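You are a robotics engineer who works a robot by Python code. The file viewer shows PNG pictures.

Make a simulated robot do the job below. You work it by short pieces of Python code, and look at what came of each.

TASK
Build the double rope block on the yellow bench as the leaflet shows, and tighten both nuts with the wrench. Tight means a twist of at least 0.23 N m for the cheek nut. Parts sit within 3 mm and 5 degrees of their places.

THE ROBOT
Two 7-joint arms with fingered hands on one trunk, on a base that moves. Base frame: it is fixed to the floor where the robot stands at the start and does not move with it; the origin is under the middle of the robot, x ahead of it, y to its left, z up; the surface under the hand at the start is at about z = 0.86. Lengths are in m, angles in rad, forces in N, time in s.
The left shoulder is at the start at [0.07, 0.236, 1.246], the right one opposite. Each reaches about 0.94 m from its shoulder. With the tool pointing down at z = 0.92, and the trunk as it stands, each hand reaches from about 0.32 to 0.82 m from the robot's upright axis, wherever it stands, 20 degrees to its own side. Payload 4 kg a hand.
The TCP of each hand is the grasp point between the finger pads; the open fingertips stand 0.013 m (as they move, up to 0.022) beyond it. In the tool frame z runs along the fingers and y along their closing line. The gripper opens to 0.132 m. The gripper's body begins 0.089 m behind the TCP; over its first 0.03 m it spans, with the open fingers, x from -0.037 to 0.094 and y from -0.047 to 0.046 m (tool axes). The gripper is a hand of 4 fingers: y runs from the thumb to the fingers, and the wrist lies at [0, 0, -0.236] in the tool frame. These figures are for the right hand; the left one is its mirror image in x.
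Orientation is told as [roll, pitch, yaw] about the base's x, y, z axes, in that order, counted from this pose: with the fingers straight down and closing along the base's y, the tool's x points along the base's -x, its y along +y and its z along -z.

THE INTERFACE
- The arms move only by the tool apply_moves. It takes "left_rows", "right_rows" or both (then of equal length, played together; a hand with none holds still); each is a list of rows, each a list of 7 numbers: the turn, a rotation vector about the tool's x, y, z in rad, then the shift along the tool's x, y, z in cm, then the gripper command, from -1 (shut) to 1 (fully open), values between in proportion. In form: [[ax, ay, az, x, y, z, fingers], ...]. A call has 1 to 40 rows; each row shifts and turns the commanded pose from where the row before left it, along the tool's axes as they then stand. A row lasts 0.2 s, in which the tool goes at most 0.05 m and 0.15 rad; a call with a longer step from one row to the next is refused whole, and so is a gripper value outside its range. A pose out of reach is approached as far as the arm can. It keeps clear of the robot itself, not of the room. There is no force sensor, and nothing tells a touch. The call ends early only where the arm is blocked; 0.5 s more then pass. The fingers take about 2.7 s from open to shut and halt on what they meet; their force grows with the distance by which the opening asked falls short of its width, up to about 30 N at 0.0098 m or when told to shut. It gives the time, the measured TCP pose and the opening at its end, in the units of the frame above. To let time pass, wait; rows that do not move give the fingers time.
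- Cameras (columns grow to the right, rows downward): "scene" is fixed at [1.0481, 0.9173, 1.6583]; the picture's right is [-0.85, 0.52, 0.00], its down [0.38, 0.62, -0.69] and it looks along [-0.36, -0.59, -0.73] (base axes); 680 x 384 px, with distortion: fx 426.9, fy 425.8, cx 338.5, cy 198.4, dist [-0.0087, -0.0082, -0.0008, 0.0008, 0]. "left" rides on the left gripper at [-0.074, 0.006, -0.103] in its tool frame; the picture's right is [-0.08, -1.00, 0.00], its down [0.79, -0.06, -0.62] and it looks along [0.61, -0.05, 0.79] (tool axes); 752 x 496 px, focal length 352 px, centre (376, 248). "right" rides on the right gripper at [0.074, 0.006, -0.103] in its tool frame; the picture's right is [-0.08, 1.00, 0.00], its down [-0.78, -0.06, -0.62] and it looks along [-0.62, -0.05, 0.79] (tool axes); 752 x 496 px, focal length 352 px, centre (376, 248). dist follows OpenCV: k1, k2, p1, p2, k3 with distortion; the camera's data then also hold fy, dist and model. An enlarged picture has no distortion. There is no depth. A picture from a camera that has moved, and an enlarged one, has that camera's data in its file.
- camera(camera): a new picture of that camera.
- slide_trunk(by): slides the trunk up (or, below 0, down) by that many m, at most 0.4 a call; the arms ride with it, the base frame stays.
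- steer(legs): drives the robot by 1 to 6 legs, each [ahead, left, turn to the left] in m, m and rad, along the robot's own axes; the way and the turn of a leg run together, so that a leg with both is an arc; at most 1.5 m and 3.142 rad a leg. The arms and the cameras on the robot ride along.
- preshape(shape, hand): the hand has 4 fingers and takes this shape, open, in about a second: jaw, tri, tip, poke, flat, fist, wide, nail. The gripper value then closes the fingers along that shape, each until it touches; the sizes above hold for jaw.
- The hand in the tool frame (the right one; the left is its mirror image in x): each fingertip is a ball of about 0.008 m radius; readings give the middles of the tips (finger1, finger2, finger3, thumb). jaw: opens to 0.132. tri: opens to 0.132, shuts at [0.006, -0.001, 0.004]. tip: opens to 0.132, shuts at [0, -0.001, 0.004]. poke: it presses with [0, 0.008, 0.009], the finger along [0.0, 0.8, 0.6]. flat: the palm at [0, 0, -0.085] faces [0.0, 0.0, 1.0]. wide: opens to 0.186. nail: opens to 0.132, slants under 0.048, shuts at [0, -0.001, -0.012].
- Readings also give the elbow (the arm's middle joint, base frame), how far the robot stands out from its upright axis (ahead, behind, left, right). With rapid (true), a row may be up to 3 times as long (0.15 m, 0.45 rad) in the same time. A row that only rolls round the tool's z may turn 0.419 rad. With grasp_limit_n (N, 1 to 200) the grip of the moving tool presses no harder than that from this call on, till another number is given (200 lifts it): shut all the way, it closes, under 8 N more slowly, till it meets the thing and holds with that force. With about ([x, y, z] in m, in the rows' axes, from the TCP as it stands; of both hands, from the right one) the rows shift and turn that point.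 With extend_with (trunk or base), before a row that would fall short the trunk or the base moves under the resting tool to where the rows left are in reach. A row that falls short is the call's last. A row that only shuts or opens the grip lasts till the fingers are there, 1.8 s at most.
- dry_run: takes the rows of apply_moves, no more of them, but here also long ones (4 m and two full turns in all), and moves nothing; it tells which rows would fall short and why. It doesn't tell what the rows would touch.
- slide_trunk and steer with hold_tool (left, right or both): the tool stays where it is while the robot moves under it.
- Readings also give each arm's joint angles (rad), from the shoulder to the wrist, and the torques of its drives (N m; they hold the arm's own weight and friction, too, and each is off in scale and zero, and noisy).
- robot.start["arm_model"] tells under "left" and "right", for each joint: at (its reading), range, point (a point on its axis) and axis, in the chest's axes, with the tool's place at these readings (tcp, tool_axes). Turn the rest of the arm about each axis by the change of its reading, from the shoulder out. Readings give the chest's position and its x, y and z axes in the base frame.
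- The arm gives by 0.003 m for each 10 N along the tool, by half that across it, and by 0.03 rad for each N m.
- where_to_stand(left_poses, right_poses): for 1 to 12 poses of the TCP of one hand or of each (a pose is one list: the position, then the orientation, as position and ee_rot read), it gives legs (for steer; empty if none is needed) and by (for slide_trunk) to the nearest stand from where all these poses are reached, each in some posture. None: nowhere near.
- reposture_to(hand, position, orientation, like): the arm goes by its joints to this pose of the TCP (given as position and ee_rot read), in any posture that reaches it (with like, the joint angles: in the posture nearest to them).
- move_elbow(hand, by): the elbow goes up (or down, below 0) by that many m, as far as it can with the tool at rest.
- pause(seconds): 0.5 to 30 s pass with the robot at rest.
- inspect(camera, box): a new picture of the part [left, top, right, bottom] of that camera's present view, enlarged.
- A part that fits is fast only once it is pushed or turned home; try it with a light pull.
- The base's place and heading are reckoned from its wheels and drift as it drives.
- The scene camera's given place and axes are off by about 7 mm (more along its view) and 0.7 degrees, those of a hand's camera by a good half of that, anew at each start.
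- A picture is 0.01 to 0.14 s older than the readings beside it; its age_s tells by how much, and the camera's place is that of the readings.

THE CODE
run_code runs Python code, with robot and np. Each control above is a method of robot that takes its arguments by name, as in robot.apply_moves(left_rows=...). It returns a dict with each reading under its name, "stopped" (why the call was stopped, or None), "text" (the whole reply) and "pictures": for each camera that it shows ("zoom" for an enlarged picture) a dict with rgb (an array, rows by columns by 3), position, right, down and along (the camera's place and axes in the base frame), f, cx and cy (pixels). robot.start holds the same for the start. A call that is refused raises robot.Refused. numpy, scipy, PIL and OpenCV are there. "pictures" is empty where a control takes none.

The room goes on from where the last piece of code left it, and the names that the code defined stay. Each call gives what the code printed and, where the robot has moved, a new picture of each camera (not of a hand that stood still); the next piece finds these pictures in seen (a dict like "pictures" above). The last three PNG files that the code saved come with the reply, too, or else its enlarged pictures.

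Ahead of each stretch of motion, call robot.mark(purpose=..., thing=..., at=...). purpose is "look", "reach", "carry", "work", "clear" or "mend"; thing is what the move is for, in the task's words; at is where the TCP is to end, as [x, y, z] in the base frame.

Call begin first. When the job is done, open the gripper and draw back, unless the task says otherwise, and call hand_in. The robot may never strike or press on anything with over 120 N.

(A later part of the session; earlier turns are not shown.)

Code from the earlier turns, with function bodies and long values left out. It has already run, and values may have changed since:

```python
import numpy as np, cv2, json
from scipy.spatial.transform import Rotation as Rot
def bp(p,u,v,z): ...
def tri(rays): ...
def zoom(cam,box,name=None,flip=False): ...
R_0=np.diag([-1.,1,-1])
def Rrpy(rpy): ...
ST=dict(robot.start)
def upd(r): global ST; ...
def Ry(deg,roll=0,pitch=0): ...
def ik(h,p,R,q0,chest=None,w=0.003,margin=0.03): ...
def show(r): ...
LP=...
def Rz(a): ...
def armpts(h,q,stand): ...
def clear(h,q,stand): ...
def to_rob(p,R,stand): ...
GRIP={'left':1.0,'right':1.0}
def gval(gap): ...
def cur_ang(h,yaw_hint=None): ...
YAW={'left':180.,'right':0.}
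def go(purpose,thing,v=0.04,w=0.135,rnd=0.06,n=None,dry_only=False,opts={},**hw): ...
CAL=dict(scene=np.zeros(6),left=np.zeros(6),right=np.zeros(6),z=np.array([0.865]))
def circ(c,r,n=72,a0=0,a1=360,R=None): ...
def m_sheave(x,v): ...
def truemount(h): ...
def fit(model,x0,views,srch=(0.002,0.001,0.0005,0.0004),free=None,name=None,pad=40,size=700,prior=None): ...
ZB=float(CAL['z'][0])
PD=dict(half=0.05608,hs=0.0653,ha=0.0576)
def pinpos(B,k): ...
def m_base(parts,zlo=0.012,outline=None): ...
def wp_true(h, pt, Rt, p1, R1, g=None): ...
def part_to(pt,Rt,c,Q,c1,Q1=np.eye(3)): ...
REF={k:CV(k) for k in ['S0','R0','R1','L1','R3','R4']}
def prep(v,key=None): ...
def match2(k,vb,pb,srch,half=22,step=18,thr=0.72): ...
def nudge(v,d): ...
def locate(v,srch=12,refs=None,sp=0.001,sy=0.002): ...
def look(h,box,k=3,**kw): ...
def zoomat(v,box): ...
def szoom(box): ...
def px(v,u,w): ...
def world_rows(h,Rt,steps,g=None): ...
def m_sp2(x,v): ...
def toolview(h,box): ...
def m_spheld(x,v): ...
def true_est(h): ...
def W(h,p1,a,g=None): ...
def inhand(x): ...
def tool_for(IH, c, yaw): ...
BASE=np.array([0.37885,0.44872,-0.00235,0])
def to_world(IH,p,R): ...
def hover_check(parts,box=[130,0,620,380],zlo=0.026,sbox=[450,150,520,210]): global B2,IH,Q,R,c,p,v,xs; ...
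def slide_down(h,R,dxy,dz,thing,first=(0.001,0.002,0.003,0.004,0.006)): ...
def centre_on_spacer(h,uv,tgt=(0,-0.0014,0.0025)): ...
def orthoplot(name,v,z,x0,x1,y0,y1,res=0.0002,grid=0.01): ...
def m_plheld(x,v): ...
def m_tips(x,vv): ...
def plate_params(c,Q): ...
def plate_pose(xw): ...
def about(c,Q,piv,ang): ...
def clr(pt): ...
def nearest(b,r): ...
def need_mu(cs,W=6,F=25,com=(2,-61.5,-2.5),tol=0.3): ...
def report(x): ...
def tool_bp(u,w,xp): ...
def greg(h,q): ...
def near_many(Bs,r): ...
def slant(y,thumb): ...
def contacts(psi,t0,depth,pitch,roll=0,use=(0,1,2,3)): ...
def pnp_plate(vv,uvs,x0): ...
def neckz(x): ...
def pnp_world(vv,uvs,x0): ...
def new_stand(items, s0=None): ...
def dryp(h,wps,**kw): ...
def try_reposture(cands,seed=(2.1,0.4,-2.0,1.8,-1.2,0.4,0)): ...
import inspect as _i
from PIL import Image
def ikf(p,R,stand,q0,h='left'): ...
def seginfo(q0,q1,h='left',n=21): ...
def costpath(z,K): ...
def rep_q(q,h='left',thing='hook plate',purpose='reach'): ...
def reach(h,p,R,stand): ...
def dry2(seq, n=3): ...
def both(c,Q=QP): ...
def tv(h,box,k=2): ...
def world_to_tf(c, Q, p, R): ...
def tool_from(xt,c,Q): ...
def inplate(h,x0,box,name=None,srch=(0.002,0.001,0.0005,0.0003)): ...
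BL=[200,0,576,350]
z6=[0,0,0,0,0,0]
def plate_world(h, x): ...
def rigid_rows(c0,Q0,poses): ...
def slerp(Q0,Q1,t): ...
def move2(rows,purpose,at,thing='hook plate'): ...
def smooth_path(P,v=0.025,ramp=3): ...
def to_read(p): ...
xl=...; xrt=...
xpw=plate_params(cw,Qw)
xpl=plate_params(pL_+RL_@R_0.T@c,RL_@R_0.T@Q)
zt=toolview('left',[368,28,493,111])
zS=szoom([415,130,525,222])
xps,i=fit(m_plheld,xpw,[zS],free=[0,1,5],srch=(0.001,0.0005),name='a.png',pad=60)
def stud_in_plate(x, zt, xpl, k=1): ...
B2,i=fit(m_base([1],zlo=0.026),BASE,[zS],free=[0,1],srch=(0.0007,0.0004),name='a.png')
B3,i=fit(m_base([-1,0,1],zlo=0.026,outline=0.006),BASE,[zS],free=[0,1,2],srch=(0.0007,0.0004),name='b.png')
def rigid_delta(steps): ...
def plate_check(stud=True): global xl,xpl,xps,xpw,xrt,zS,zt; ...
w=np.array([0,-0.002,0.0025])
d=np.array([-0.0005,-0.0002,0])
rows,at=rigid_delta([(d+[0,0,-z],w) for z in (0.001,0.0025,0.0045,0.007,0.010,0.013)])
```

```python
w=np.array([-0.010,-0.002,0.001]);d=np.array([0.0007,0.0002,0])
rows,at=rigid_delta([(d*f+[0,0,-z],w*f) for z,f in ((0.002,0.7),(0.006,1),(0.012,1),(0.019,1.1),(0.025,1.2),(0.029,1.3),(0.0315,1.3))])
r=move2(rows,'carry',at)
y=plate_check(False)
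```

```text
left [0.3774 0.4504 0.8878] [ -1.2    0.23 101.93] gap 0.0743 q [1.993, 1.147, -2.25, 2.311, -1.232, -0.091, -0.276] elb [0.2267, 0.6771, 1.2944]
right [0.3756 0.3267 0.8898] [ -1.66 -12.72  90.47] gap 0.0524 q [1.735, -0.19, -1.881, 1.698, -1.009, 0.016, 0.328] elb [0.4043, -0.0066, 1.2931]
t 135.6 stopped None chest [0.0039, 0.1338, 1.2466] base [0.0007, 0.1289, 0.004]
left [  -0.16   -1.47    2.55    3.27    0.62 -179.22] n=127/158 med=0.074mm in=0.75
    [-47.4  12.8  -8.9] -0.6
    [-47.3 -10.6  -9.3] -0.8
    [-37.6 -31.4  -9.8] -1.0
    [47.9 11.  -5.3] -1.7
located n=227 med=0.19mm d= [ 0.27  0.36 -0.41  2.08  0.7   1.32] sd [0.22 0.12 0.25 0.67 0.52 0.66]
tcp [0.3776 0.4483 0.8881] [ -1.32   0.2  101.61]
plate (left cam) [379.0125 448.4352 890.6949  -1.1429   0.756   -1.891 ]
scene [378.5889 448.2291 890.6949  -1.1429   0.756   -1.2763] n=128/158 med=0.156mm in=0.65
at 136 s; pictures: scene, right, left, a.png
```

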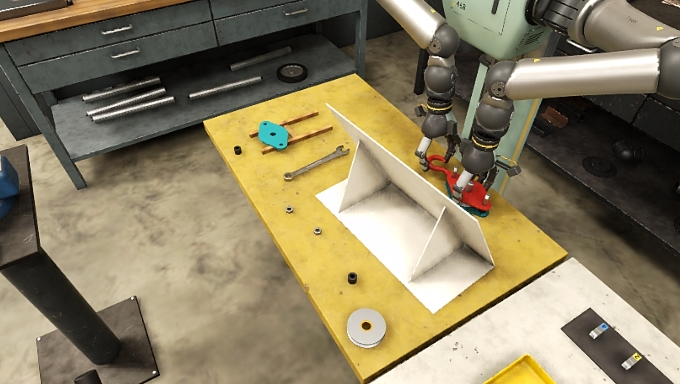

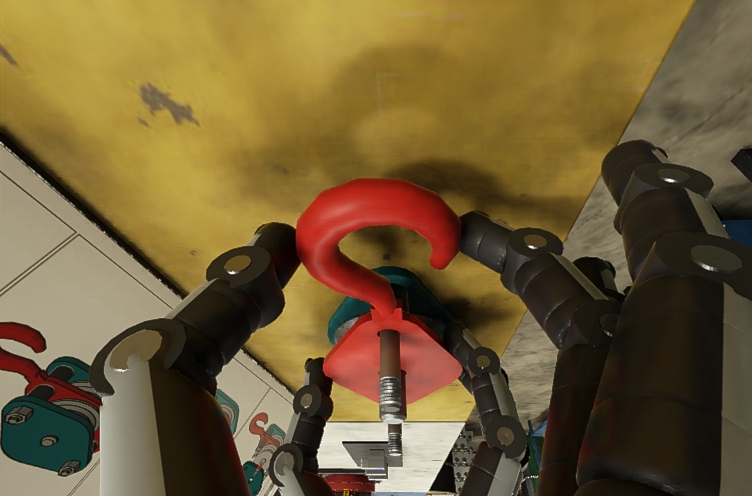

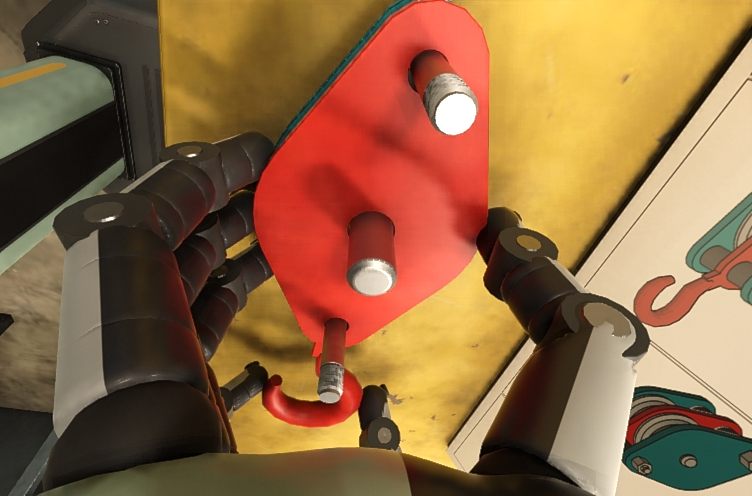

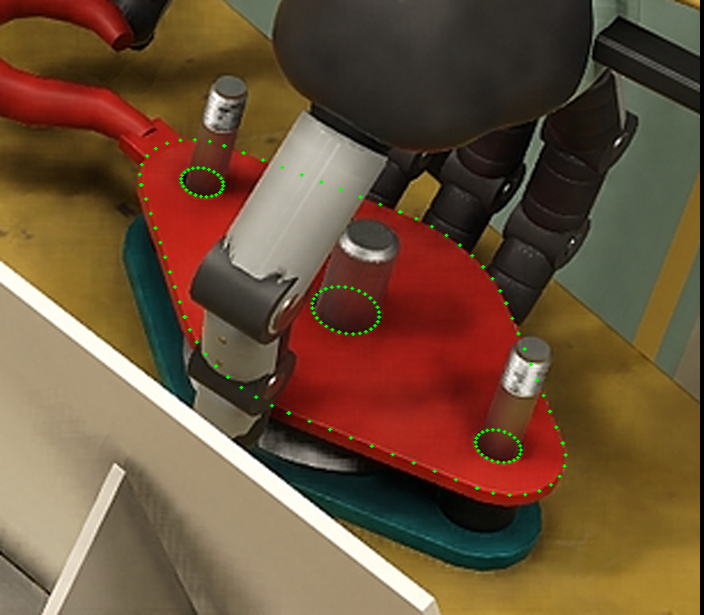

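```python
robot.mark(purpose='clear',thing='hook plate',at=[round(float(a),4) for a in ST['left_position']])
GRIP['left']=gval(0.104);GRIP['right']=gval(0.078)
r=upd(robot.apply_moves(left_rows=[z6+[GRIP['left']]],right_rows=[z6+[GRIP['right']]]));show(r)
print(ST['left_fingertips'],ST['right_fingertips'])
zS=szoom([415,130,525,222]);xps,i=fit(m_plheld,xpl,[zS],srch=(0.001,0.0005),name='a.png',pad=60,prior=[.002,.002,.001,.002,.002,.002]);print('scene',xps*1000,i)
```

```text
left [0.376  0.4503 0.8882] [ -1.32   0.23 101.76] gap 0.1039 q [1.993, 1.15, -2.25, 2.309, -1.232, -0.089, -0.281] elb [0.2269, 0.6752, 1.297]
right [0.3754 0.3267 0.8896] [ -1.6  -12.72  90.47] gap 0.079 q [1.735, -0.192, -1.881, 1.696, -1.011, 0.017, 0.328] elb [0.4043, -0.0066, 1.2931]
t 137.4 stopped None chest [0.0036, 0.1336, 1.2466] base [0.0007, 0.1289, 0.004]
[[-0.0235, 0.0592, 0.0063], [0.0004, 0.0597, 0.0055], [0.0227, 0.0603, 0.0059], [0.0005, -0.0607, 0.0041]] [[0.0226, 0.1012, -0.0095], [-0.0007, 0.0465, 0.0047], [-0.0233, 0.102, -0.0117], [0.0004, -0.0494, 0.004]]
scene [378.9279 448.9444 890.6056   0.1242   0.2913  -1.5353] n=126/158 med=0.160mm in=0.57
at 137 s; pictures: scene, right, left, a.png
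```

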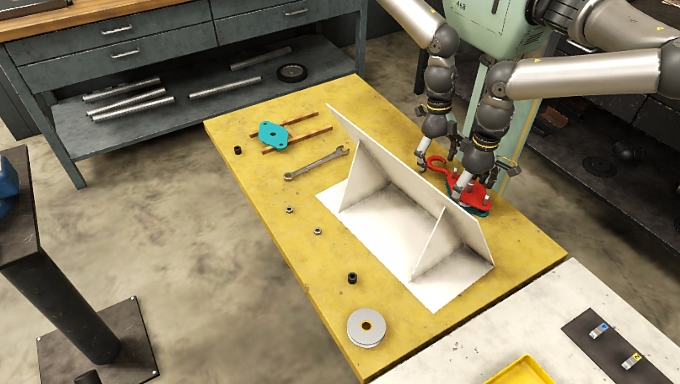

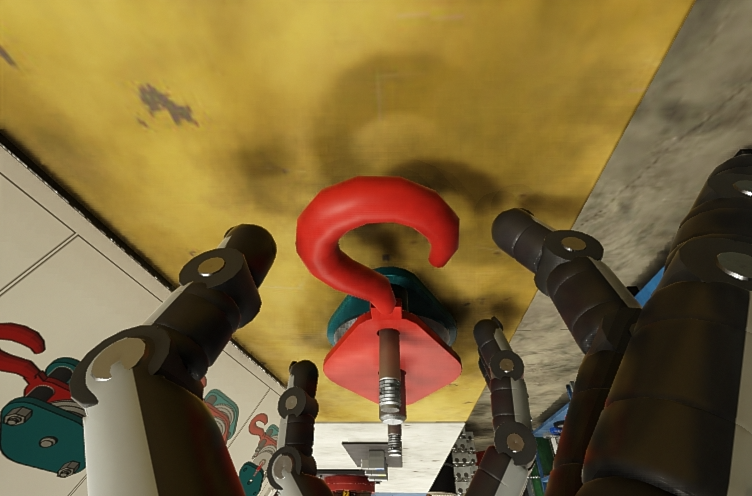

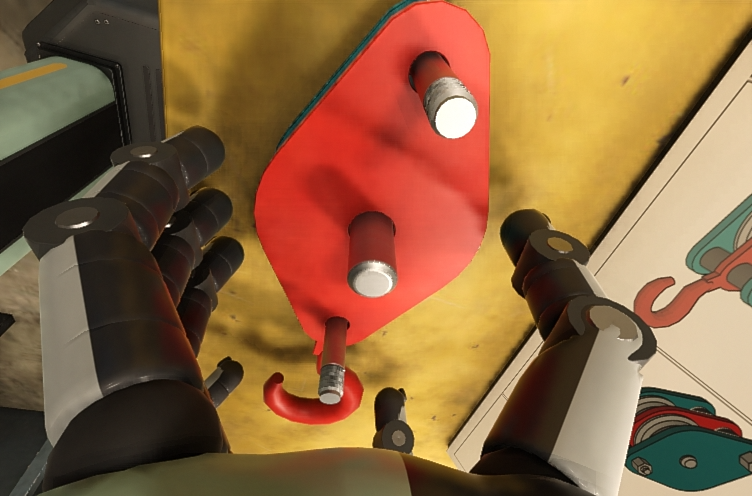

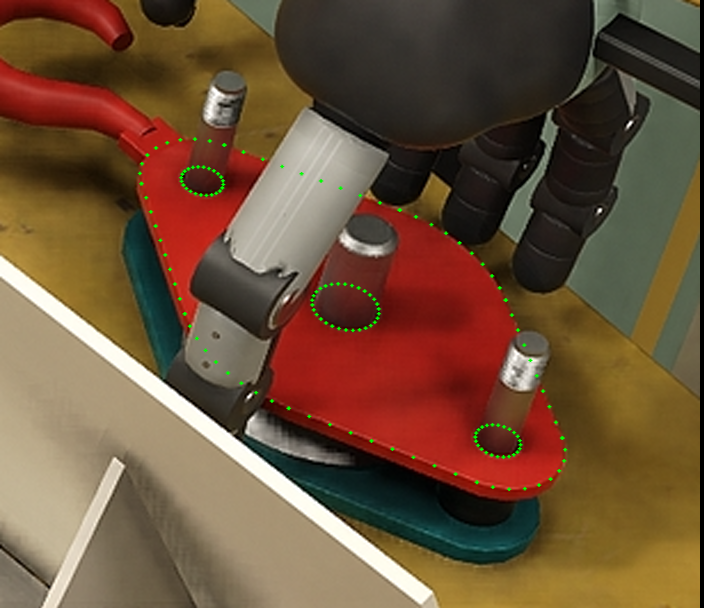

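```python
def ws(L,R_):
    f=lambda a:[[*map(float,p),0,0,float(np.radians(y))] for p,y in a]
    kw={}
    if L: kw['left_poses']=f(L)
    if R_: kw['right_poses']=f(R_)
    r=robot.where_to_stand(**kw);print({k:v for k,v in r.items() if k not in('pictures','text')});return r
L=[((0.798,0.61,0.877),90),((0.76,0.5,0.877),90),((0.76,0.345,0.875),90),((0.379,0.449,0.905),90),((0.379,0.505,0.905),90),((0.379,0.505,0.96),90),((0.379,0.449,0.96),90)]
Rr=[((0.807,-0.026,0.877),90),((0.692,-0.03,0.877),90),((0.784,0.249,0.875),90),((0.379,0.393,0.905),90),((0.379,0.449,0.912),90),((0.379,0.449,0.95),90),((0.379,0.393,0.96),90)]
ws(L,Rr);ws(L,None);ws(None,Rr)
zs=[szoom(b) for b in ([330,255,420,360],[270,190,340,245],[220,100,360,190])]
for z,n in zip(zs,'abc'): Image.fromarray(z['rgb']).save(n+'.png')
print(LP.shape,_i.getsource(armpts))
```

```text
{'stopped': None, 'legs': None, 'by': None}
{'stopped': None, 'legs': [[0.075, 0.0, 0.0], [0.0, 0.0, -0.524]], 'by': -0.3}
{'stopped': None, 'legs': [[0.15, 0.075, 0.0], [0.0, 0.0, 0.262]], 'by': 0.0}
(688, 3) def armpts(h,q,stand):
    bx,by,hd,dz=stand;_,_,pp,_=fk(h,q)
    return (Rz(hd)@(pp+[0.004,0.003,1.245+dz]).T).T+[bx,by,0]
at 137 s; pictures: scene, a.png, b.png, c.png
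```

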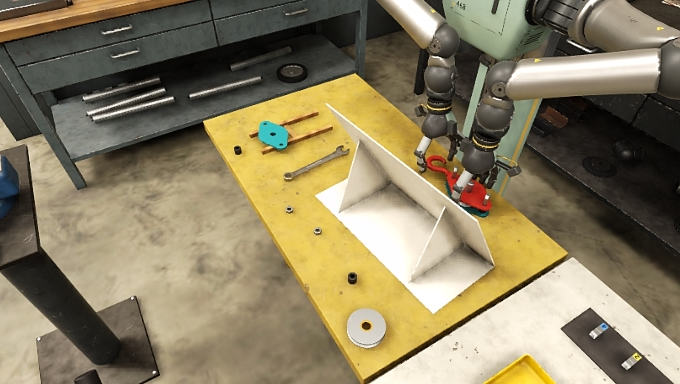

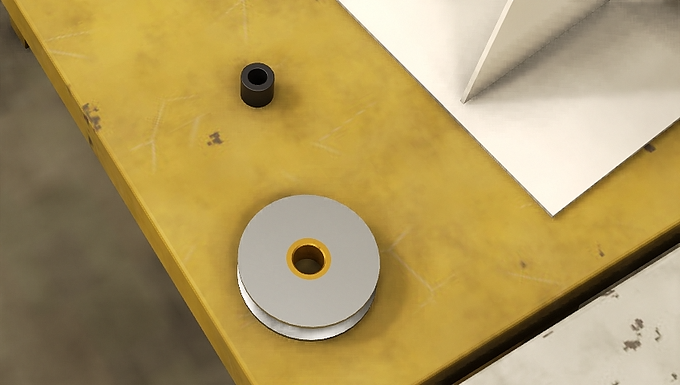

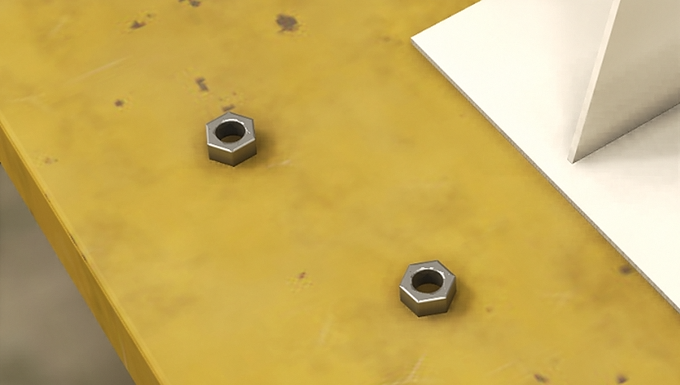

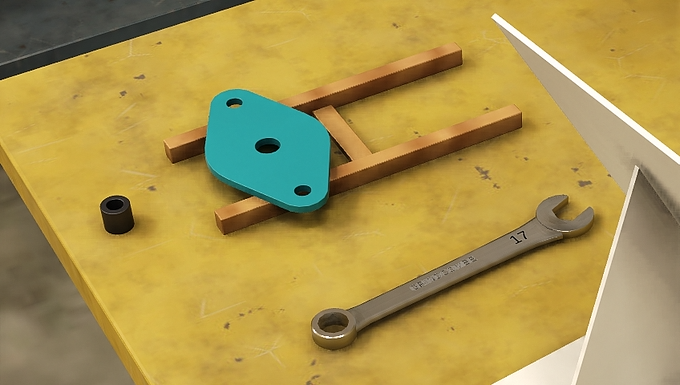

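```python
import time
def ikc(h,p,R,stand,q0=(1.8,0.4,-2.0,1.5,-1.2,0.3,0)):
    p2,R2=to_rob(p,R,stand);q,e=ik(h,p2,R2,np.array(q0),[0.004,0.003,1.245],w=0.002,margin=0.05)
    return q,e,clear(h,q,stand)
T={'Lshv':('left',(0.798,0.61,0.877)),'Lsp':('left',(0.76,0.5,0.877)),'Lnut2':('left',(0.76,0.345,0.875)),'LA':('left',(0.379,0.449,0.905)),'LAup':('left',(0.379,0.449,0.98)),'L+':('left',(0.379,0.505,0.905)),'L+up':('left',(0.379,0.505,0.98)),
   'Rsp':('right',(0.807,-0.026,0.877)),'Rteal':('right',(0.692,-0.03,0.877)),'Rnut1':('right',(0.784,0.249,0.875)),'Rnut2':('right',(0.76,0.345,0.875)),'RspL':('right',(0.76,0.5,0.877)),'R-':('right',(0.379,0.393,0.905)),'R-up':('right',(0.379,0.393,0.98)),'RA':('right',(0.379,0.449,0.91)),'R+':('right',(0.379,0.505,0.905))}
t0=time.time()
for st in [(0.14,0.30,0),(0.14,0.25,0.15),(0.14,0.25,0.3),(0.12,0.30,0.15),(0.12,0.28,0.43),(0.10,0.30,0.0)]:
    for dz in [0,0.1,0.2]:
        s=(*st,dz);o=[]
        for k,(h,p) in T.items():
            q,e,c=ikc(h,p,Ry(90),s,(2.0,0.4,-2.2,1.5,-1.0,0.3,0))
            o.append(k+(':%.0f'%(c*1000) if c<0.13 else '') if e<0.002 else '('+k+' %.0f)'%(e*1000))
        print(s,' '.join(o))
print(time.time()-t0)
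```

```text
(0.14, 0.3, 0, 0) Lshv:120 Lsp:107 Lnut2:91 (LA 58) (LAup 75) (L+ 71) (L+up 89) Rsp Rteal Rnut1:90 Rnut2:78 (RspL 62) R- R-up RA (R+ 31)
(0.14, 0.3, 0, 0.1) Lshv Lsp:115 Lnut2:95 (LA 8) (LAup 48) (L+ 18) (L+up 61) Rsp Rteal Rnut1:95 Rnut2:81 (RspL 67) R- R-up RA (R+ 28)
(0.14, 0.3, 0, 0.2) Lshv:127 Lsp:115 Lnut2:92 LA LAup L+ L+up Rsp Rteal (Rnut1 5) (Rnut2 17) (RspL 77) R- R-up RA (R+ 14)
(0.14, 0.25, 0.15, 0) Lshv:98 Lsp:96 Lnut2:81 (LA 43) (LAup 60) (L+ 47) (L+up 63) Rsp Rteal Rnut1:98 Rnut2:84 (RspL 51) R- R-up RA (R+ 29)
(0.14, 0.25, 0.15, 0.1) Lshv:101 Lsp:104 Lnut2:85 LA (LAup 34) L+ (L+up 37) Rsp Rteal Rnut1:105 Rnut2:88 (RspL 63) R- R-up RA (R+ 26)
(0.14, 0.25, 0.15, 0.2) (Lshv 22) Lsp:102 (Lnut2 7) LA LAup L+ L+up Rsp Rteal Rnut1:101 (Rnut2 7) (RspL 84) R- R-up RA (R+ 16)
(0.14, 0.25, 0.3, 0) (Lshv 11) Lsp:82 (Lnut2 7) (LA 16) (LAup 31) (L+ 20) (L+up 35) Rsp Rteal Rnut1:109 Rnut2:96 (RspL 10) R- R-up RA R+
(0.14, 0.25, 0.3, 0.1) (Lshv 24) Lsp:88 (Lnut2 19) LA (LAup 8) L+ (L+up 11) Rsp Rteal Rnut1:116 Rnut2:100 (RspL 23) R- R-up RA R+
(0.14, 0.25, 0.3, 0.2) (Lshv 48) (Lsp 17) (Lnut2 40) LA LAup L+ L+up Rsp Rteal Rnut1:115 Rnut2:97 (RspL 47) R- R-up RA R+
(0.12, 0.3, 0.15, 0) Lshv:86 Lsp:89 Lnut2:66 (LA 18) (LAup 33) (L+ 30) (L+up 45) Rsp Rteal Rnut1:96 Rnut2:85 (RspL 31) R- R-up RA R+
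(0.12, 0.3, 0.15, 0.1) (Lshv 7) Lsp:95 (Lnut2 8) LA (LAup 9) L+ (L+up 21) Rsp Rteal Rnut1:103 Rnut2:90 (RspL 43) R- R-up RA R+
(0.12, 0.3, 0.15, 0.2) (Lshv 32) (Lsp 6) (Lnut2 31) LA LAup L+ L+up Rsp Rteal Rnut1:99 Rnut2:81 (RspL 64) R- R-up RA R+
(0.12, 0.28, 0.43, 0) (Lshv 44) (Lsp 19) (Lnut2 62) LA LAup L+ L+up Rsp Rteal Rnut1:113 Rnut2:100 RspL:86 R- R-up RA R+
(0.12, 0.28, 0.43, 0.1) (Lshv 58) (Lsp 32) (Lnut2 69) LA LAup L+ L+up Rsp Rteal Rnut1:118 Rnut2:103 RspL:88 R- R-up RA R+
(0.12, 0.28, 0.43, 0.2) (Lshv 83) (Lsp 56) (Lnut2 78) LA LAup L+ L+up Rsp Rteal Rnut1:118 Rnut2:103 (RspL 19) R- R-up RA R+
(0.1, 0.3, 0.0, 0) Lshv:99 Lsp:95 Lnut2:75 (LA 31) (LAup 47) (L+ 42) (L+up 59) Rsp Rteal Rnut1:71 (Rnut2 2) (RspL 80) R- R-up RA (R+ 20)
(0.1, 0.3, 0.0, 0.1) Lshv:104 Lsp:102 Lnut2:79 LA (LAup 22) L+ (L+up 33) (Rsp 4) Rteal (Rnut1 5) (Rnut2 16) (RspL 91) R- R-up RA (R+ 19)
(0.1, 0.3, 0.0, 0.2) (Lshv 20) Lsp:98 (Lnut2 16) LA LAup L+ L+up (Rsp 27) Rteal (Rnut1 30) (Rnut2 40) (RspL 96) R- R-up RA (R+ 9)
34.4826135635376
at 137 s; pictures: none, as the robot has not moved
```

```python
def shifted(p,yaw,st):
    b=ST['robot x, y, heading'];p2,R2=to_rob(p,Ry(yaw),st);return Rz(b[2])@p2+[b[0],b[1],0],Rz(b[2])@R2
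def test(st):
    S=lambda p,y=90: shifted(p,y,st)
    park={'left':S((0.5,0.65,1.2)),'right':S((0.6,0.0,1.1))}
    seqs={'left':[(0.7,0.6,1.18),(0.798,0.61,1.0),(0.798,0.61,0.877),(0.76,0.6,1.18),(0.5,0.5,1.18),(0.379,0.449,0.97),(0.379,0.449,0.905),(0.379,0.505,0.905),(0.379,0.505,0.98),(0.5,0.5,1.18),(0.74,0.5,1.18),(0.76,0.5,0.877),(0.76,0.345,0.875)],
          'right':[(0.807,-0.026,0.877),(0.692,-0.03,0.877),(0.45,0.1,0.97),(0.379,0.393,0.97),(0.379,0.393,0.905),(0.379,0.449,0.91),(0.379,0.449,0.98),(0.45,0.1,0.97),(0.75,0.1,0.95),(0.784,0.249,0.93),(0.784,0.249,0.875)]}
    for h in seqs:
        print(st,h,dry2([park]+[{h:S(p)} for p in seqs[h]],n=1).split('fingertips')[0][:700])
for st in [(0.145,0.285,0.02,0.18),(0.15,0.28,0.05,0.17)]: test(st)
```

```text
(0.145, 0.285, 0.02, 0.18) left left hand would fall short: row 7, 8, 10, 11 (row 7: joint 4, 5 at its end (1 is at the shoulder); short by 0.207 m and 0.0 rad; the last pose is in reach with the trunk moved by -0.1 m; with extend_with the robot looks for a place from which the rows are in reach)
left 
(0.145, 0.285, 0.02, 0.18) right every row is in reach
left 
(0.15, 0.28, 0.05, 0.17) left left hand would fall short: row 7, 8, 9, 10, 11 (row 7: joint 4 at its end (1 is at the shoulder); short by 0.206 m and 0.0 rad; the last pose is in reach with the trunk moved by -0.1 m; with extend_with the robot looks for a place from which the rows are in reach)
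left 
(0.15, 0.28, 0.05, 0.17) right every row is in reach
left
at 137 s; pictures: scene
```

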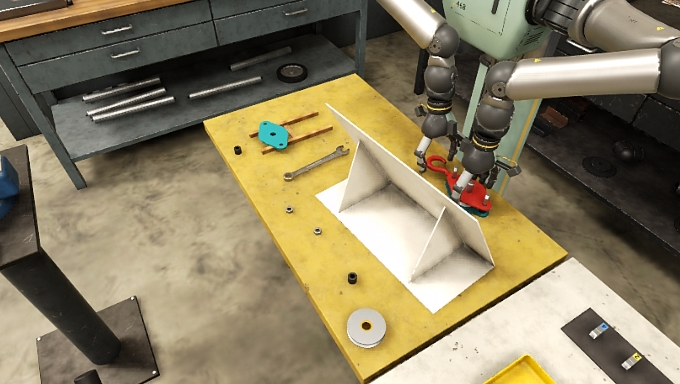

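```python
T['LAup']=('left',(0.379,0.449,0.965));T['L+up']=('left',(0.379,0.505,0.965));T['R+up']=('right',(0.379,0.505,0.95))
def row(s,keys):
    o=[]
    for k in keys:
        h,p=T[k];q,e,c=ikc(h,p,Ry(90),s,(2.0,0.4,-2.2,1.5,-1.0,0.3,0))
        o.append(k+(':%.0f'%(c*1000) if c<0.13 else '')+'[%.2f %.2f]'%(q[1],q[3]) if e<0.002 else '('+k+' %.0f)'%(e*1000))
    return ' '.join(o)
for st in [(0.15,0.28,0.27),(0.15,0.28,0.2),(0.16,0.27,0.25),(0.16,0.26,0.3)]:
    print(st)
    for dz in [0.06,0.12]: print('  ',dz,row((*st,dz),['Lshv','Lsp','Rnut1','Rnut2','Rsp']))
    for dz in [0.12,0.2]: print('  ',dz,row((*st,dz),['LAup','L+up','R+','R+up','RA']))
# base outline from the left camera picture
v=robot.camera(camera='left')['pictures']['left'];print(ST['stands out'])
Image.fromarray(szoom([440,60,560,260])['rgb']).save('a.png')
```

```text
(0.15, 0.28, 0.27)
   0.06 (Lshv 3) Lsp:94[-0.10 0.98] Rnut1:116[0.35 1.37] Rnut2:101[0.15 1.27] Rsp[0.86 1.36]
   0.12 (Lshv 13) Lsp:96[-0.14 0.80] Rnut1:118[0.31 1.26] Rnut2:102[0.10 1.15] Rsp[0.80 1.26]
   0.12 LAup[0.34 2.46] (L+up 7) R+[-0.35 1.65] R+up[-0.35 1.73] RA[-0.29 1.89]
   0.2 LAup[0.20 2.30] L+up[0.40 2.33] R+[-0.35 1.46] R+up[-0.35 1.57] RA[-0.30 1.71]
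(0.15, 0.28, 0.2)
   0.06 Lshv:105[0.07 0.72] Lsp:101[0.02 1.09] Rnut1:113[0.24 1.28] Rnut2:99[0.04 1.17] Rsp[0.73 1.30]
   0.12 Lshv:98[-0.03 0.39] Lsp:103[-0.03 0.96] Rnut1:116[0.20 1.17] Rnut2:100[-0.01 1.04] Rsp[0.68 1.20]
   0.12 (LAup 10) (L+up 19) (R+ 2) (R+up 5) RA[-0.35 1.85]
   0.2 LAup[0.25 2.33] L+up[0.47 2.37] R+[-0.35 1.37] R+up[-0.35 1.47] RA[-0.35 1.66]
(0.16, 0.27, 0.25)
   0.06 Lshv:102[0.02 0.67] Lsp:100[-0.02 1.08] Rnut1:117[0.31 1.37] Rnut2:101[0.10 1.26] Rsp[0.83 1.40]
   0.12 (Lshv 3) Lsp:103[-0.07 0.94] Rnut1:118[0.27 1.26] Rnut2:102[0.06 1.14] Rsp[0.78 1.30]
   0.12 (LAup 11) (L+up 18) R+[-0.35 1.56] (R+up 3) RA[-0.34 1.85]
   0.2 LAup[0.25 2.34] L+up[0.46 2.36] R+[-0.35 1.38] R+up[-0.35 1.48] RA[-0.35 1.67]
(0.16, 0.26, 0.3)
   0.06 (Lshv 3) Lsp:95[-0.09 1.01] Rnut1:118[0.37 1.41] Rnut2:102[0.16 1.30] Rsp[0.90 1.45]
   0.12 (Lshv 13) Lsp:98[-0.13 0.84] Rnut1:119[0.32 1.31] Rnut2:103[0.11 1.18] Rsp[0.85 1.35]
   0.12 (LAup 5) (L+up 10) R+[-0.35 1.57] R+up[-0.35 1.65] RA[-0.33 1.85]
   0.2 LAup[0.24 2.32] L+up[0.45 2.34] R+[-0.35 1.38] R+up[-0.35 1.49] RA[-0.33 1.67]
[0.476, 0.288, 0.623, 0.301]
at 137 s; pictures: a.png
```

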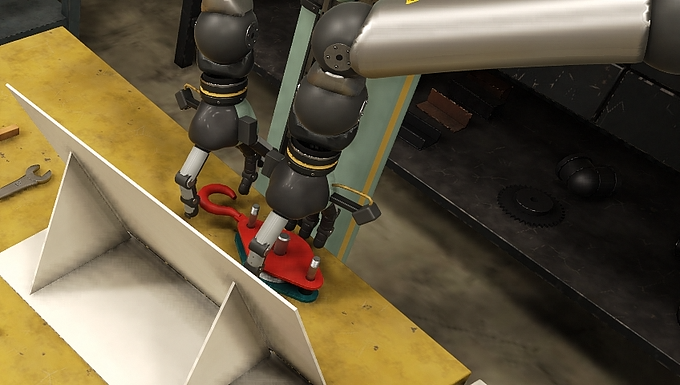

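```python
def camview(h,p,rpy):
    t,M=truemount(h);R=Rrpy(rpy);A=R@M
    return dict(position=np.array(p)+R@t,right=A[:,0],down=A[:,1],along=A[:,2],f=352.,cx=376.,cy=248.,cam=h)
v1=camview('left',[0.4101,0.4216,1.0869],[0.004,0,2.176]);v2=camview('left',[0.3689,0.3298,1.0829],np.radians([-0.97,4.81,104.34]))
v3=camview('left',[0.3745,0.4489,0.9383],np.radians([-0.69,-0.52,101.87]))
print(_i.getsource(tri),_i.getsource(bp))
for z in [0.15,0.2,0.25,0.3,0.35]:
    print(z,[np.round(bp(v,*uv,z)[:2]-[0.0007,0.1289],3).tolist() for v,uv in [(v1,(176,112)),(v2,(228,122)),(v1,(126,66)),(v2,(148,92)),(v2,(268,100))]])
im=Image.open('now_left.png').crop((60,0,300,160)).resize((960,640),Image.LANCZOS).point(lambda a:min(255,a*2));im.save('a.png')
z=zoom('left',[60,0,280,170]);Image.fromarray(np.clip(z['rgb']*2.0,0,255).astype(np.uint8)).save('b.png')
```

```text
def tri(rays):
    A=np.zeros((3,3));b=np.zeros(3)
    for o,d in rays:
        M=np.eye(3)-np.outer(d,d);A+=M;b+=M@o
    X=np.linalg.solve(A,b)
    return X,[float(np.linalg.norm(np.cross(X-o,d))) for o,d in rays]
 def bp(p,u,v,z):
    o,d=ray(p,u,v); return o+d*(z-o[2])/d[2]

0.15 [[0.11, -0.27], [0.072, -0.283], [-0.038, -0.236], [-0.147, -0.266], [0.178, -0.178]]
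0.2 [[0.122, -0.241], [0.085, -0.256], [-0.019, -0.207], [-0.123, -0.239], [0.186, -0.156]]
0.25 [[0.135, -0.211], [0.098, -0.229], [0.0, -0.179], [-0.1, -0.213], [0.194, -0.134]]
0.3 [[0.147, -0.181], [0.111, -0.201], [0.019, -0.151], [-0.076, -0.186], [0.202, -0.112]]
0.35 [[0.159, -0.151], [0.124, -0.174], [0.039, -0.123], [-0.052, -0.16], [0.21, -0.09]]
at 137 s; pictures: a.png, b.png
```

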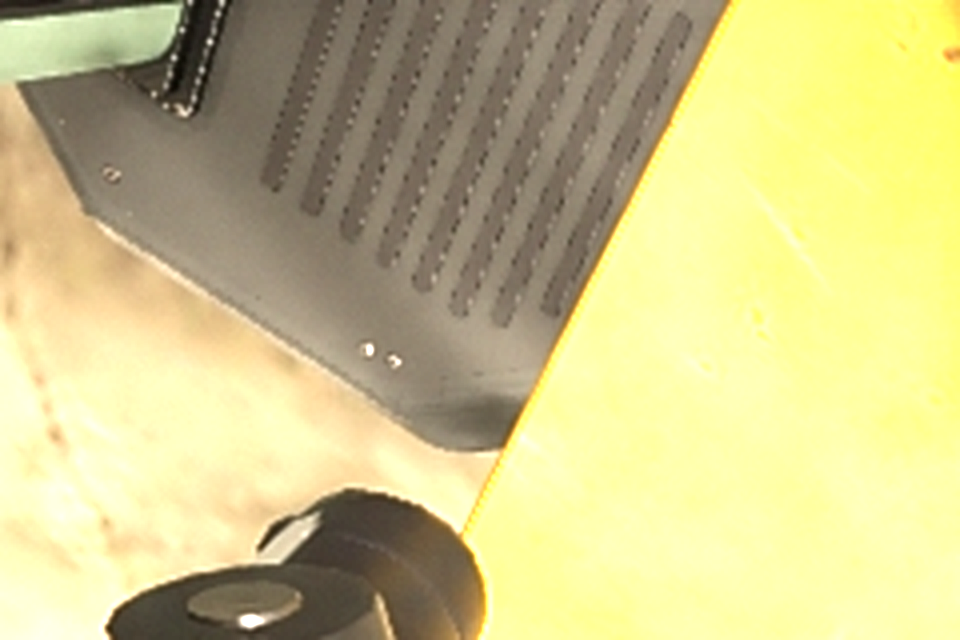

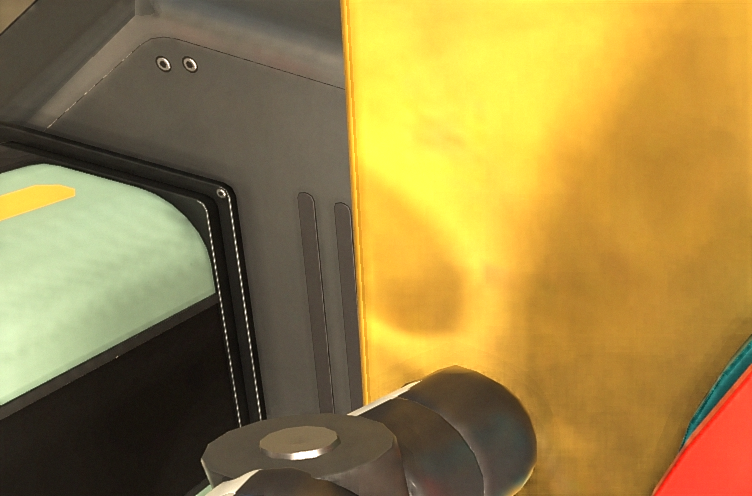

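```python
def test2(st,h,seq,park=True):
    S=lambda p,y=90: shifted(p[:3],p[3] if len(p)>3 else y,st)
    pk={'left':S((0.5,0.7,1.2)),'right':S((0.6,0.05,1.1))}
    t=dry2([pk]+[{h:S(p)} for p in seq],n=1);print(st,h,t.split('\n')[0][:400]);return t
for b in [(0.15,0.29,0.26),(0.145,0.29,0.3)]:
    test2((*b,0.04),'left',[(0.72,0.6,1.18),(0.798,0.61,1.0),(0.798,0.61,0.877),(0.798,0.61,1.0),(0.74,0.6,1.18),(0.74,0.5,1.18),(0.76,0.5,0.877)])
    test2((*b,0.16),'left',[(0.74,0.6,1.19),(0.62,0.55,1.19),(0.5,0.47,1.17),(0.45,0.45,1.08),(0.41,0.44,1.02),(0.379,0.449,0.96),(0.379,0.449,0.905),(0.379,0.505,0.905),(0.379,0.505,0.96)])
    for dz in [0.04,0.16]:
        test2((*b,dz),'right',[(0.807,-0.026,0.877),(0.692,-0.03,0.877),(0.45,0.1,0.97),(0.379,0.393,0.97),(0.379,0.393,0.905),(0.379,0.449,0.91),(0.379,0.449,0.98),(0.379,0.505,0.95),(0.379,0.505,0.915),(0.45,0.1,0.97),(0.75,0.1,0.95),(0.784,0.249,0.93),(0.784,0.249,0.875),(0.76,0.345,0.875)])
```

```text
(0.15, 0.29, 0.26, 0.04) left every row is in reach
(0.15, 0.29, 0.26, 0.16) left every row is in reach
(0.15, 0.29, 0.26, 0.04) right right hand would fall short: row 4, 5, 6, 7, 8, 9, 11, 12 (row 4: joint 4, 5 at its end (1 is at the shoulder); short by 0.098 m and 0.0 rad; another posture of the arm reaches the last pose; with extend_with the robot looks for a place from which the rows are in reach)
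(0.15, 0.29, 0.26, 0.16) right right hand would fall short: row 4, 5, 11 (row 4: joint 4 at its end (1 is at the shoulder); short by 0.02 m and 0.0 rad; another posture of the arm reaches the last pose; with extend_with the robot looks for a place from which the rows are in reach)
(0.145, 0.29, 0.3, 0.04) left left hand would fall short: row 4, 5 (row 4: joint 3 at its end (1 is at the shoulder); short by 0.082 m and 0.0 rad; the last pose is in reach with the trunk moved by -0.05 m; with extend_with the robot looks for a place from which the rows are in reach)
(0.145, 0.29, 0.3, 0.16) left every row is in reach
(0.145, 0.29, 0.3, 0.04) right right hand would fall short: row 1, 4, 5, 6, 7, 8, 9, 10, 11, 12 (row 1: joint 3, 5 at its end (1 is at the shoulder); short by 0.005 m and 0.0 rad; another posture of the arm reaches the last pose; with extend_with the robot looks for a place from which the rows are in reach)
(0.145, 0.29, 0.3, 0.16) right right hand would fall short: row 4, 5, 11 (row 4: joint 4 at its end (1 is at the shoulder); short by 0.023 m and 0.0 rad; another posture of the arm reaches the last pose; with extend_with the robot looks for a place from which the rows are in reach)
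at 137 s; pictures: scene
```

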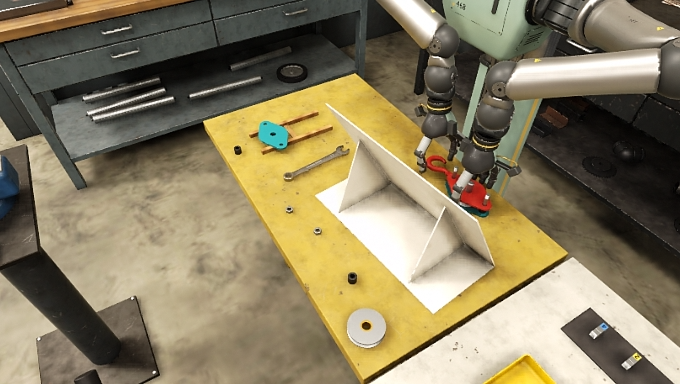

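```python
zA=szoom([330,255,420,360]);zC=szoom([220,100,360,190])
c=bp(zA,309,259,ZB+0.0175);xs_,i=fit(m_sheave,[c[0],c[1],0.0175,0.03807,0.01195],[zA],free=[0,1],name='a.png');print('sheaveL',xs_,i);shL=xs_[:2]
zA2=szoom([335,262,375,295]);c=bp(zA,258,76,ZB+0.0178);x,i=fit(m_sp2,[c[0],c[1],0.0178,0.01,0.00959,0.00587],[zA2],free=[0,1],name='b.png');print('spacerL',x,i);spL=x[:2]
zC2=szoom([220,135,260,165]);c=bp(zC,115,204,ZB+0.0178);x,i=fit(m_sp2,[c[0],c[1],0.0178,0.01,0.00959,0.00587],[zC2],free=[0,1],name='c.png');print('spacerR',x,i);spR=x[:2]
S=REF['S0'];print('gusset feet',bp(zA,464,101,ZB+0.002),bp(zA,553,214,ZB+0.002));zB=szoom([270,190,340,245]);print(bp(zB,572,161,ZB+0.002),bp(zB,412,38,ZB+0.002))
```

```text
sheaveL [0.7998 0.6113 0.0175 0.0381 0.012 ] n=111/128 med=0.159mm in=0.67
spacerL [0.7607 0.5011 0.0178 0.01   0.0096 0.0059] n=91/94 med=0.149mm in=0.67
spacerR [ 0.8046 -0.0284  0.0178  0.01    0.0096  0.0059] n=91/94 med=0.129mm in=0.57
gusset feet [0.6604 0.5713 0.8635] [0.6638 0.6552 0.8635]
[0.6841 0.3202 0.8635] [0.7024 0.2376 0.8635]
at 137 s; pictures: a.png, b.png, c.png
```

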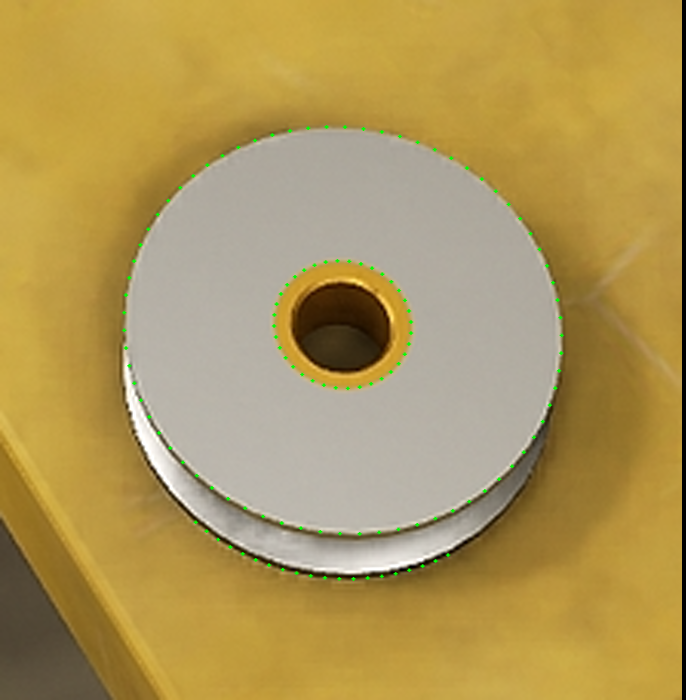

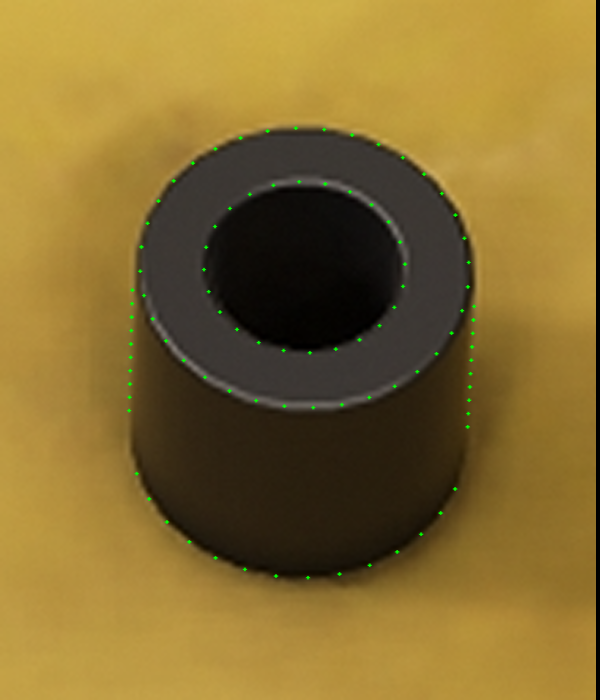

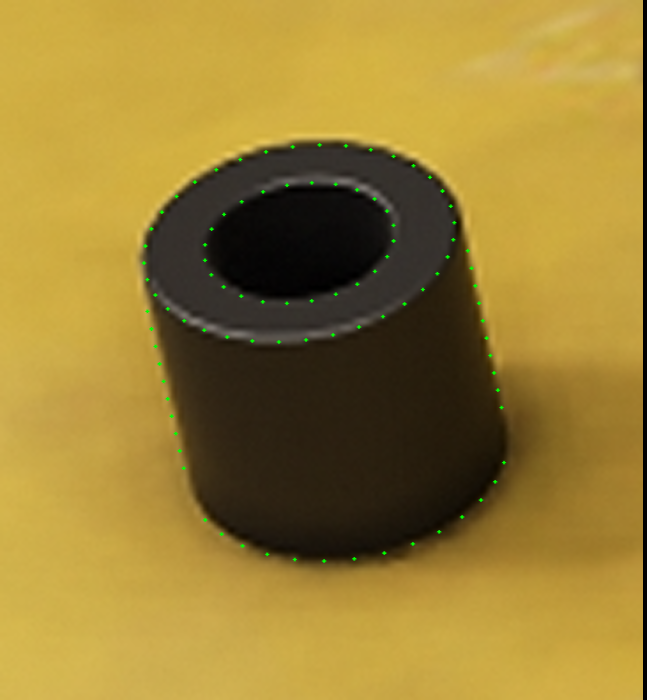

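```python
robot.mark(purpose='clear',thing='hook plate',at=[0.376,0.45,0.968])
r=upd(robot.slide_trunk(by=0.08));show(r)
for h in YAW: YAW[h]=cur_ang(h)[2]
r=go('reach','sheave',v=0.045,left=[(np.array([0.41,0.45,1.09]),98,gval(0.104)),(np.array([0.48,0.45,1.19]),94,gval(0.104)),(np.array([0.60,0.45,1.19]),90,gval(0.104))],
     right=[(np.array([0.43,0.19,0.99]),70,gval(0.06)),(np.array([0.63,-0.19,1.0]),0,gval(0.04))])
```

```text
left [0.3756 0.4504 0.9666] [ -1.2    0.34 101.93] gap 0.1039 q [1.972, 1.152, -2.231, 2.307, -1.239, -0.094, -0.281] elb [0.2277, 0.6743, 1.3734]
right [0.3763 0.3269 0.9694] [ -1.6  -12.61  90.47] gap 0.079 q [1.733, -0.192, -1.885, 1.696, -1.007, 0.017, 0.326] elb [0.4053, -0.005, 1.3726]
t 138.9 stopped None chest [0.0052, 0.1326, 1.3278] base [0.0007, 0.1289, 0.004]
15 rows: every row is in reach
left [0.6001 0.4492 1.191 ] [-0.23  0.06 90.07] gap 0.1039 q [2.316, 0.555, -2.347, 1.395, -1.363, 0.654, -0.911] elb [0.3059, 0.5304, 1.5192]
right [ 0.6289 -0.1898  0.9999] [ 0.06  0.   -0.23] gap 0.0402 q [1.819, 0.641, -2.079, 1.278, -1.281, 0.29, 0.639] elb [0.3596, -0.2876, 1.3837]
t 143.1 stopped None chest [0.0068, 0.1308, 1.3245] base [0.0008, 0.1289, 0.004]
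at 143 s; pictures: scene, right, left
```

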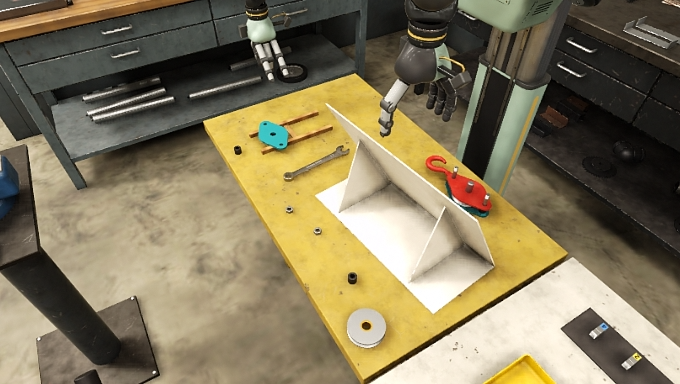

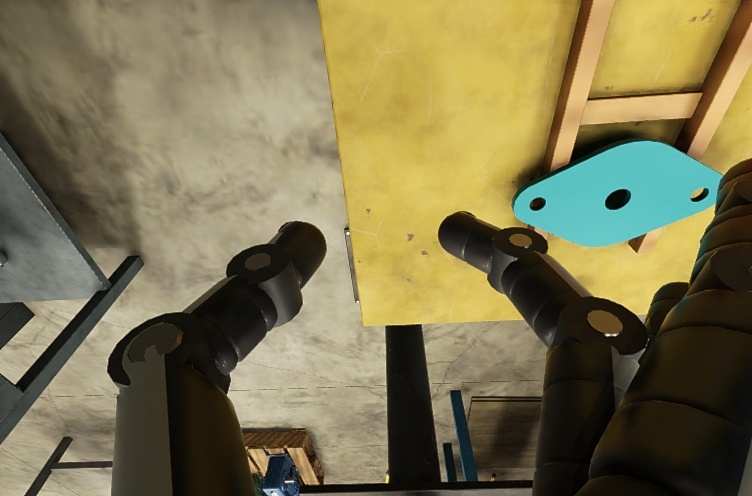

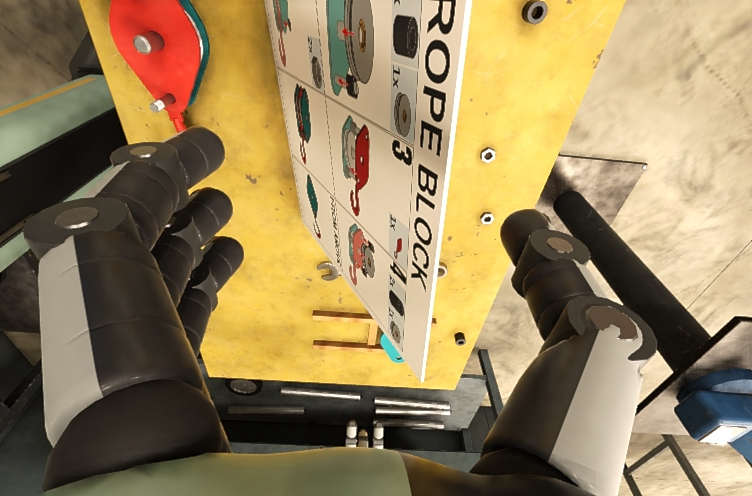

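```python
robot.mark(purpose='reach',thing='sheave',at=[0.744,0.611,1.19])
r=upd(robot.steer(legs=[[0.145,0.160,0.0]]));show(r);STAND=3
for h in YAW: YAW[h]=cur_ang(h)[2]
o=new_stand([('left',[220,0,520,330]),('right',[330,0,620,330])],s0=CAL['s',2])
```

```text
left [0.7419 0.609  1.1903] [-0.11  0.06 90.13] gap 0.1039 q [2.316, 0.553, -2.349, 1.396, -1.365, 0.654, -0.909] elb [0.4516, 0.6891, 1.5165]
right [ 0.7711 -0.0295  1.0006] [ 0.06  0.11 -0.11] gap 0.0402 q [1.819, 0.641, -2.077, 1.279, -1.281, 0.29, 0.639] elb [0.508, -0.1255, 1.3832]
t 145.3 stopped None chest [0.149, 0.2894, 1.3245] base [0.1416, 0.2893, 0.004]
located n=806 med=0.11mm d= [ 4.37  0.25  0.24  0.55  1.34 -1.12] sd [0.19 0.12 0.23 0.37 0.38 0.13]
tcp [0.7476 0.6058 1.1909] [-0.08 -0.15 89.83]
located n=156 med=0.13mm d= [ 2.82  0.01 -0.77 -0.56 -0.12  0.39] sd [0.36 0.39 0.31 1.37 1.36 1.01]
tcp [ 0.7722 -0.0344  1.0005] [-0.01  0.12 -0.39]
stand [ 4.0411 -1.9902 -5.853 ]
at 145 s; pictures: scene, right, left, 856_zoom.png, 857_zoom.png, 858_zoom.png
```

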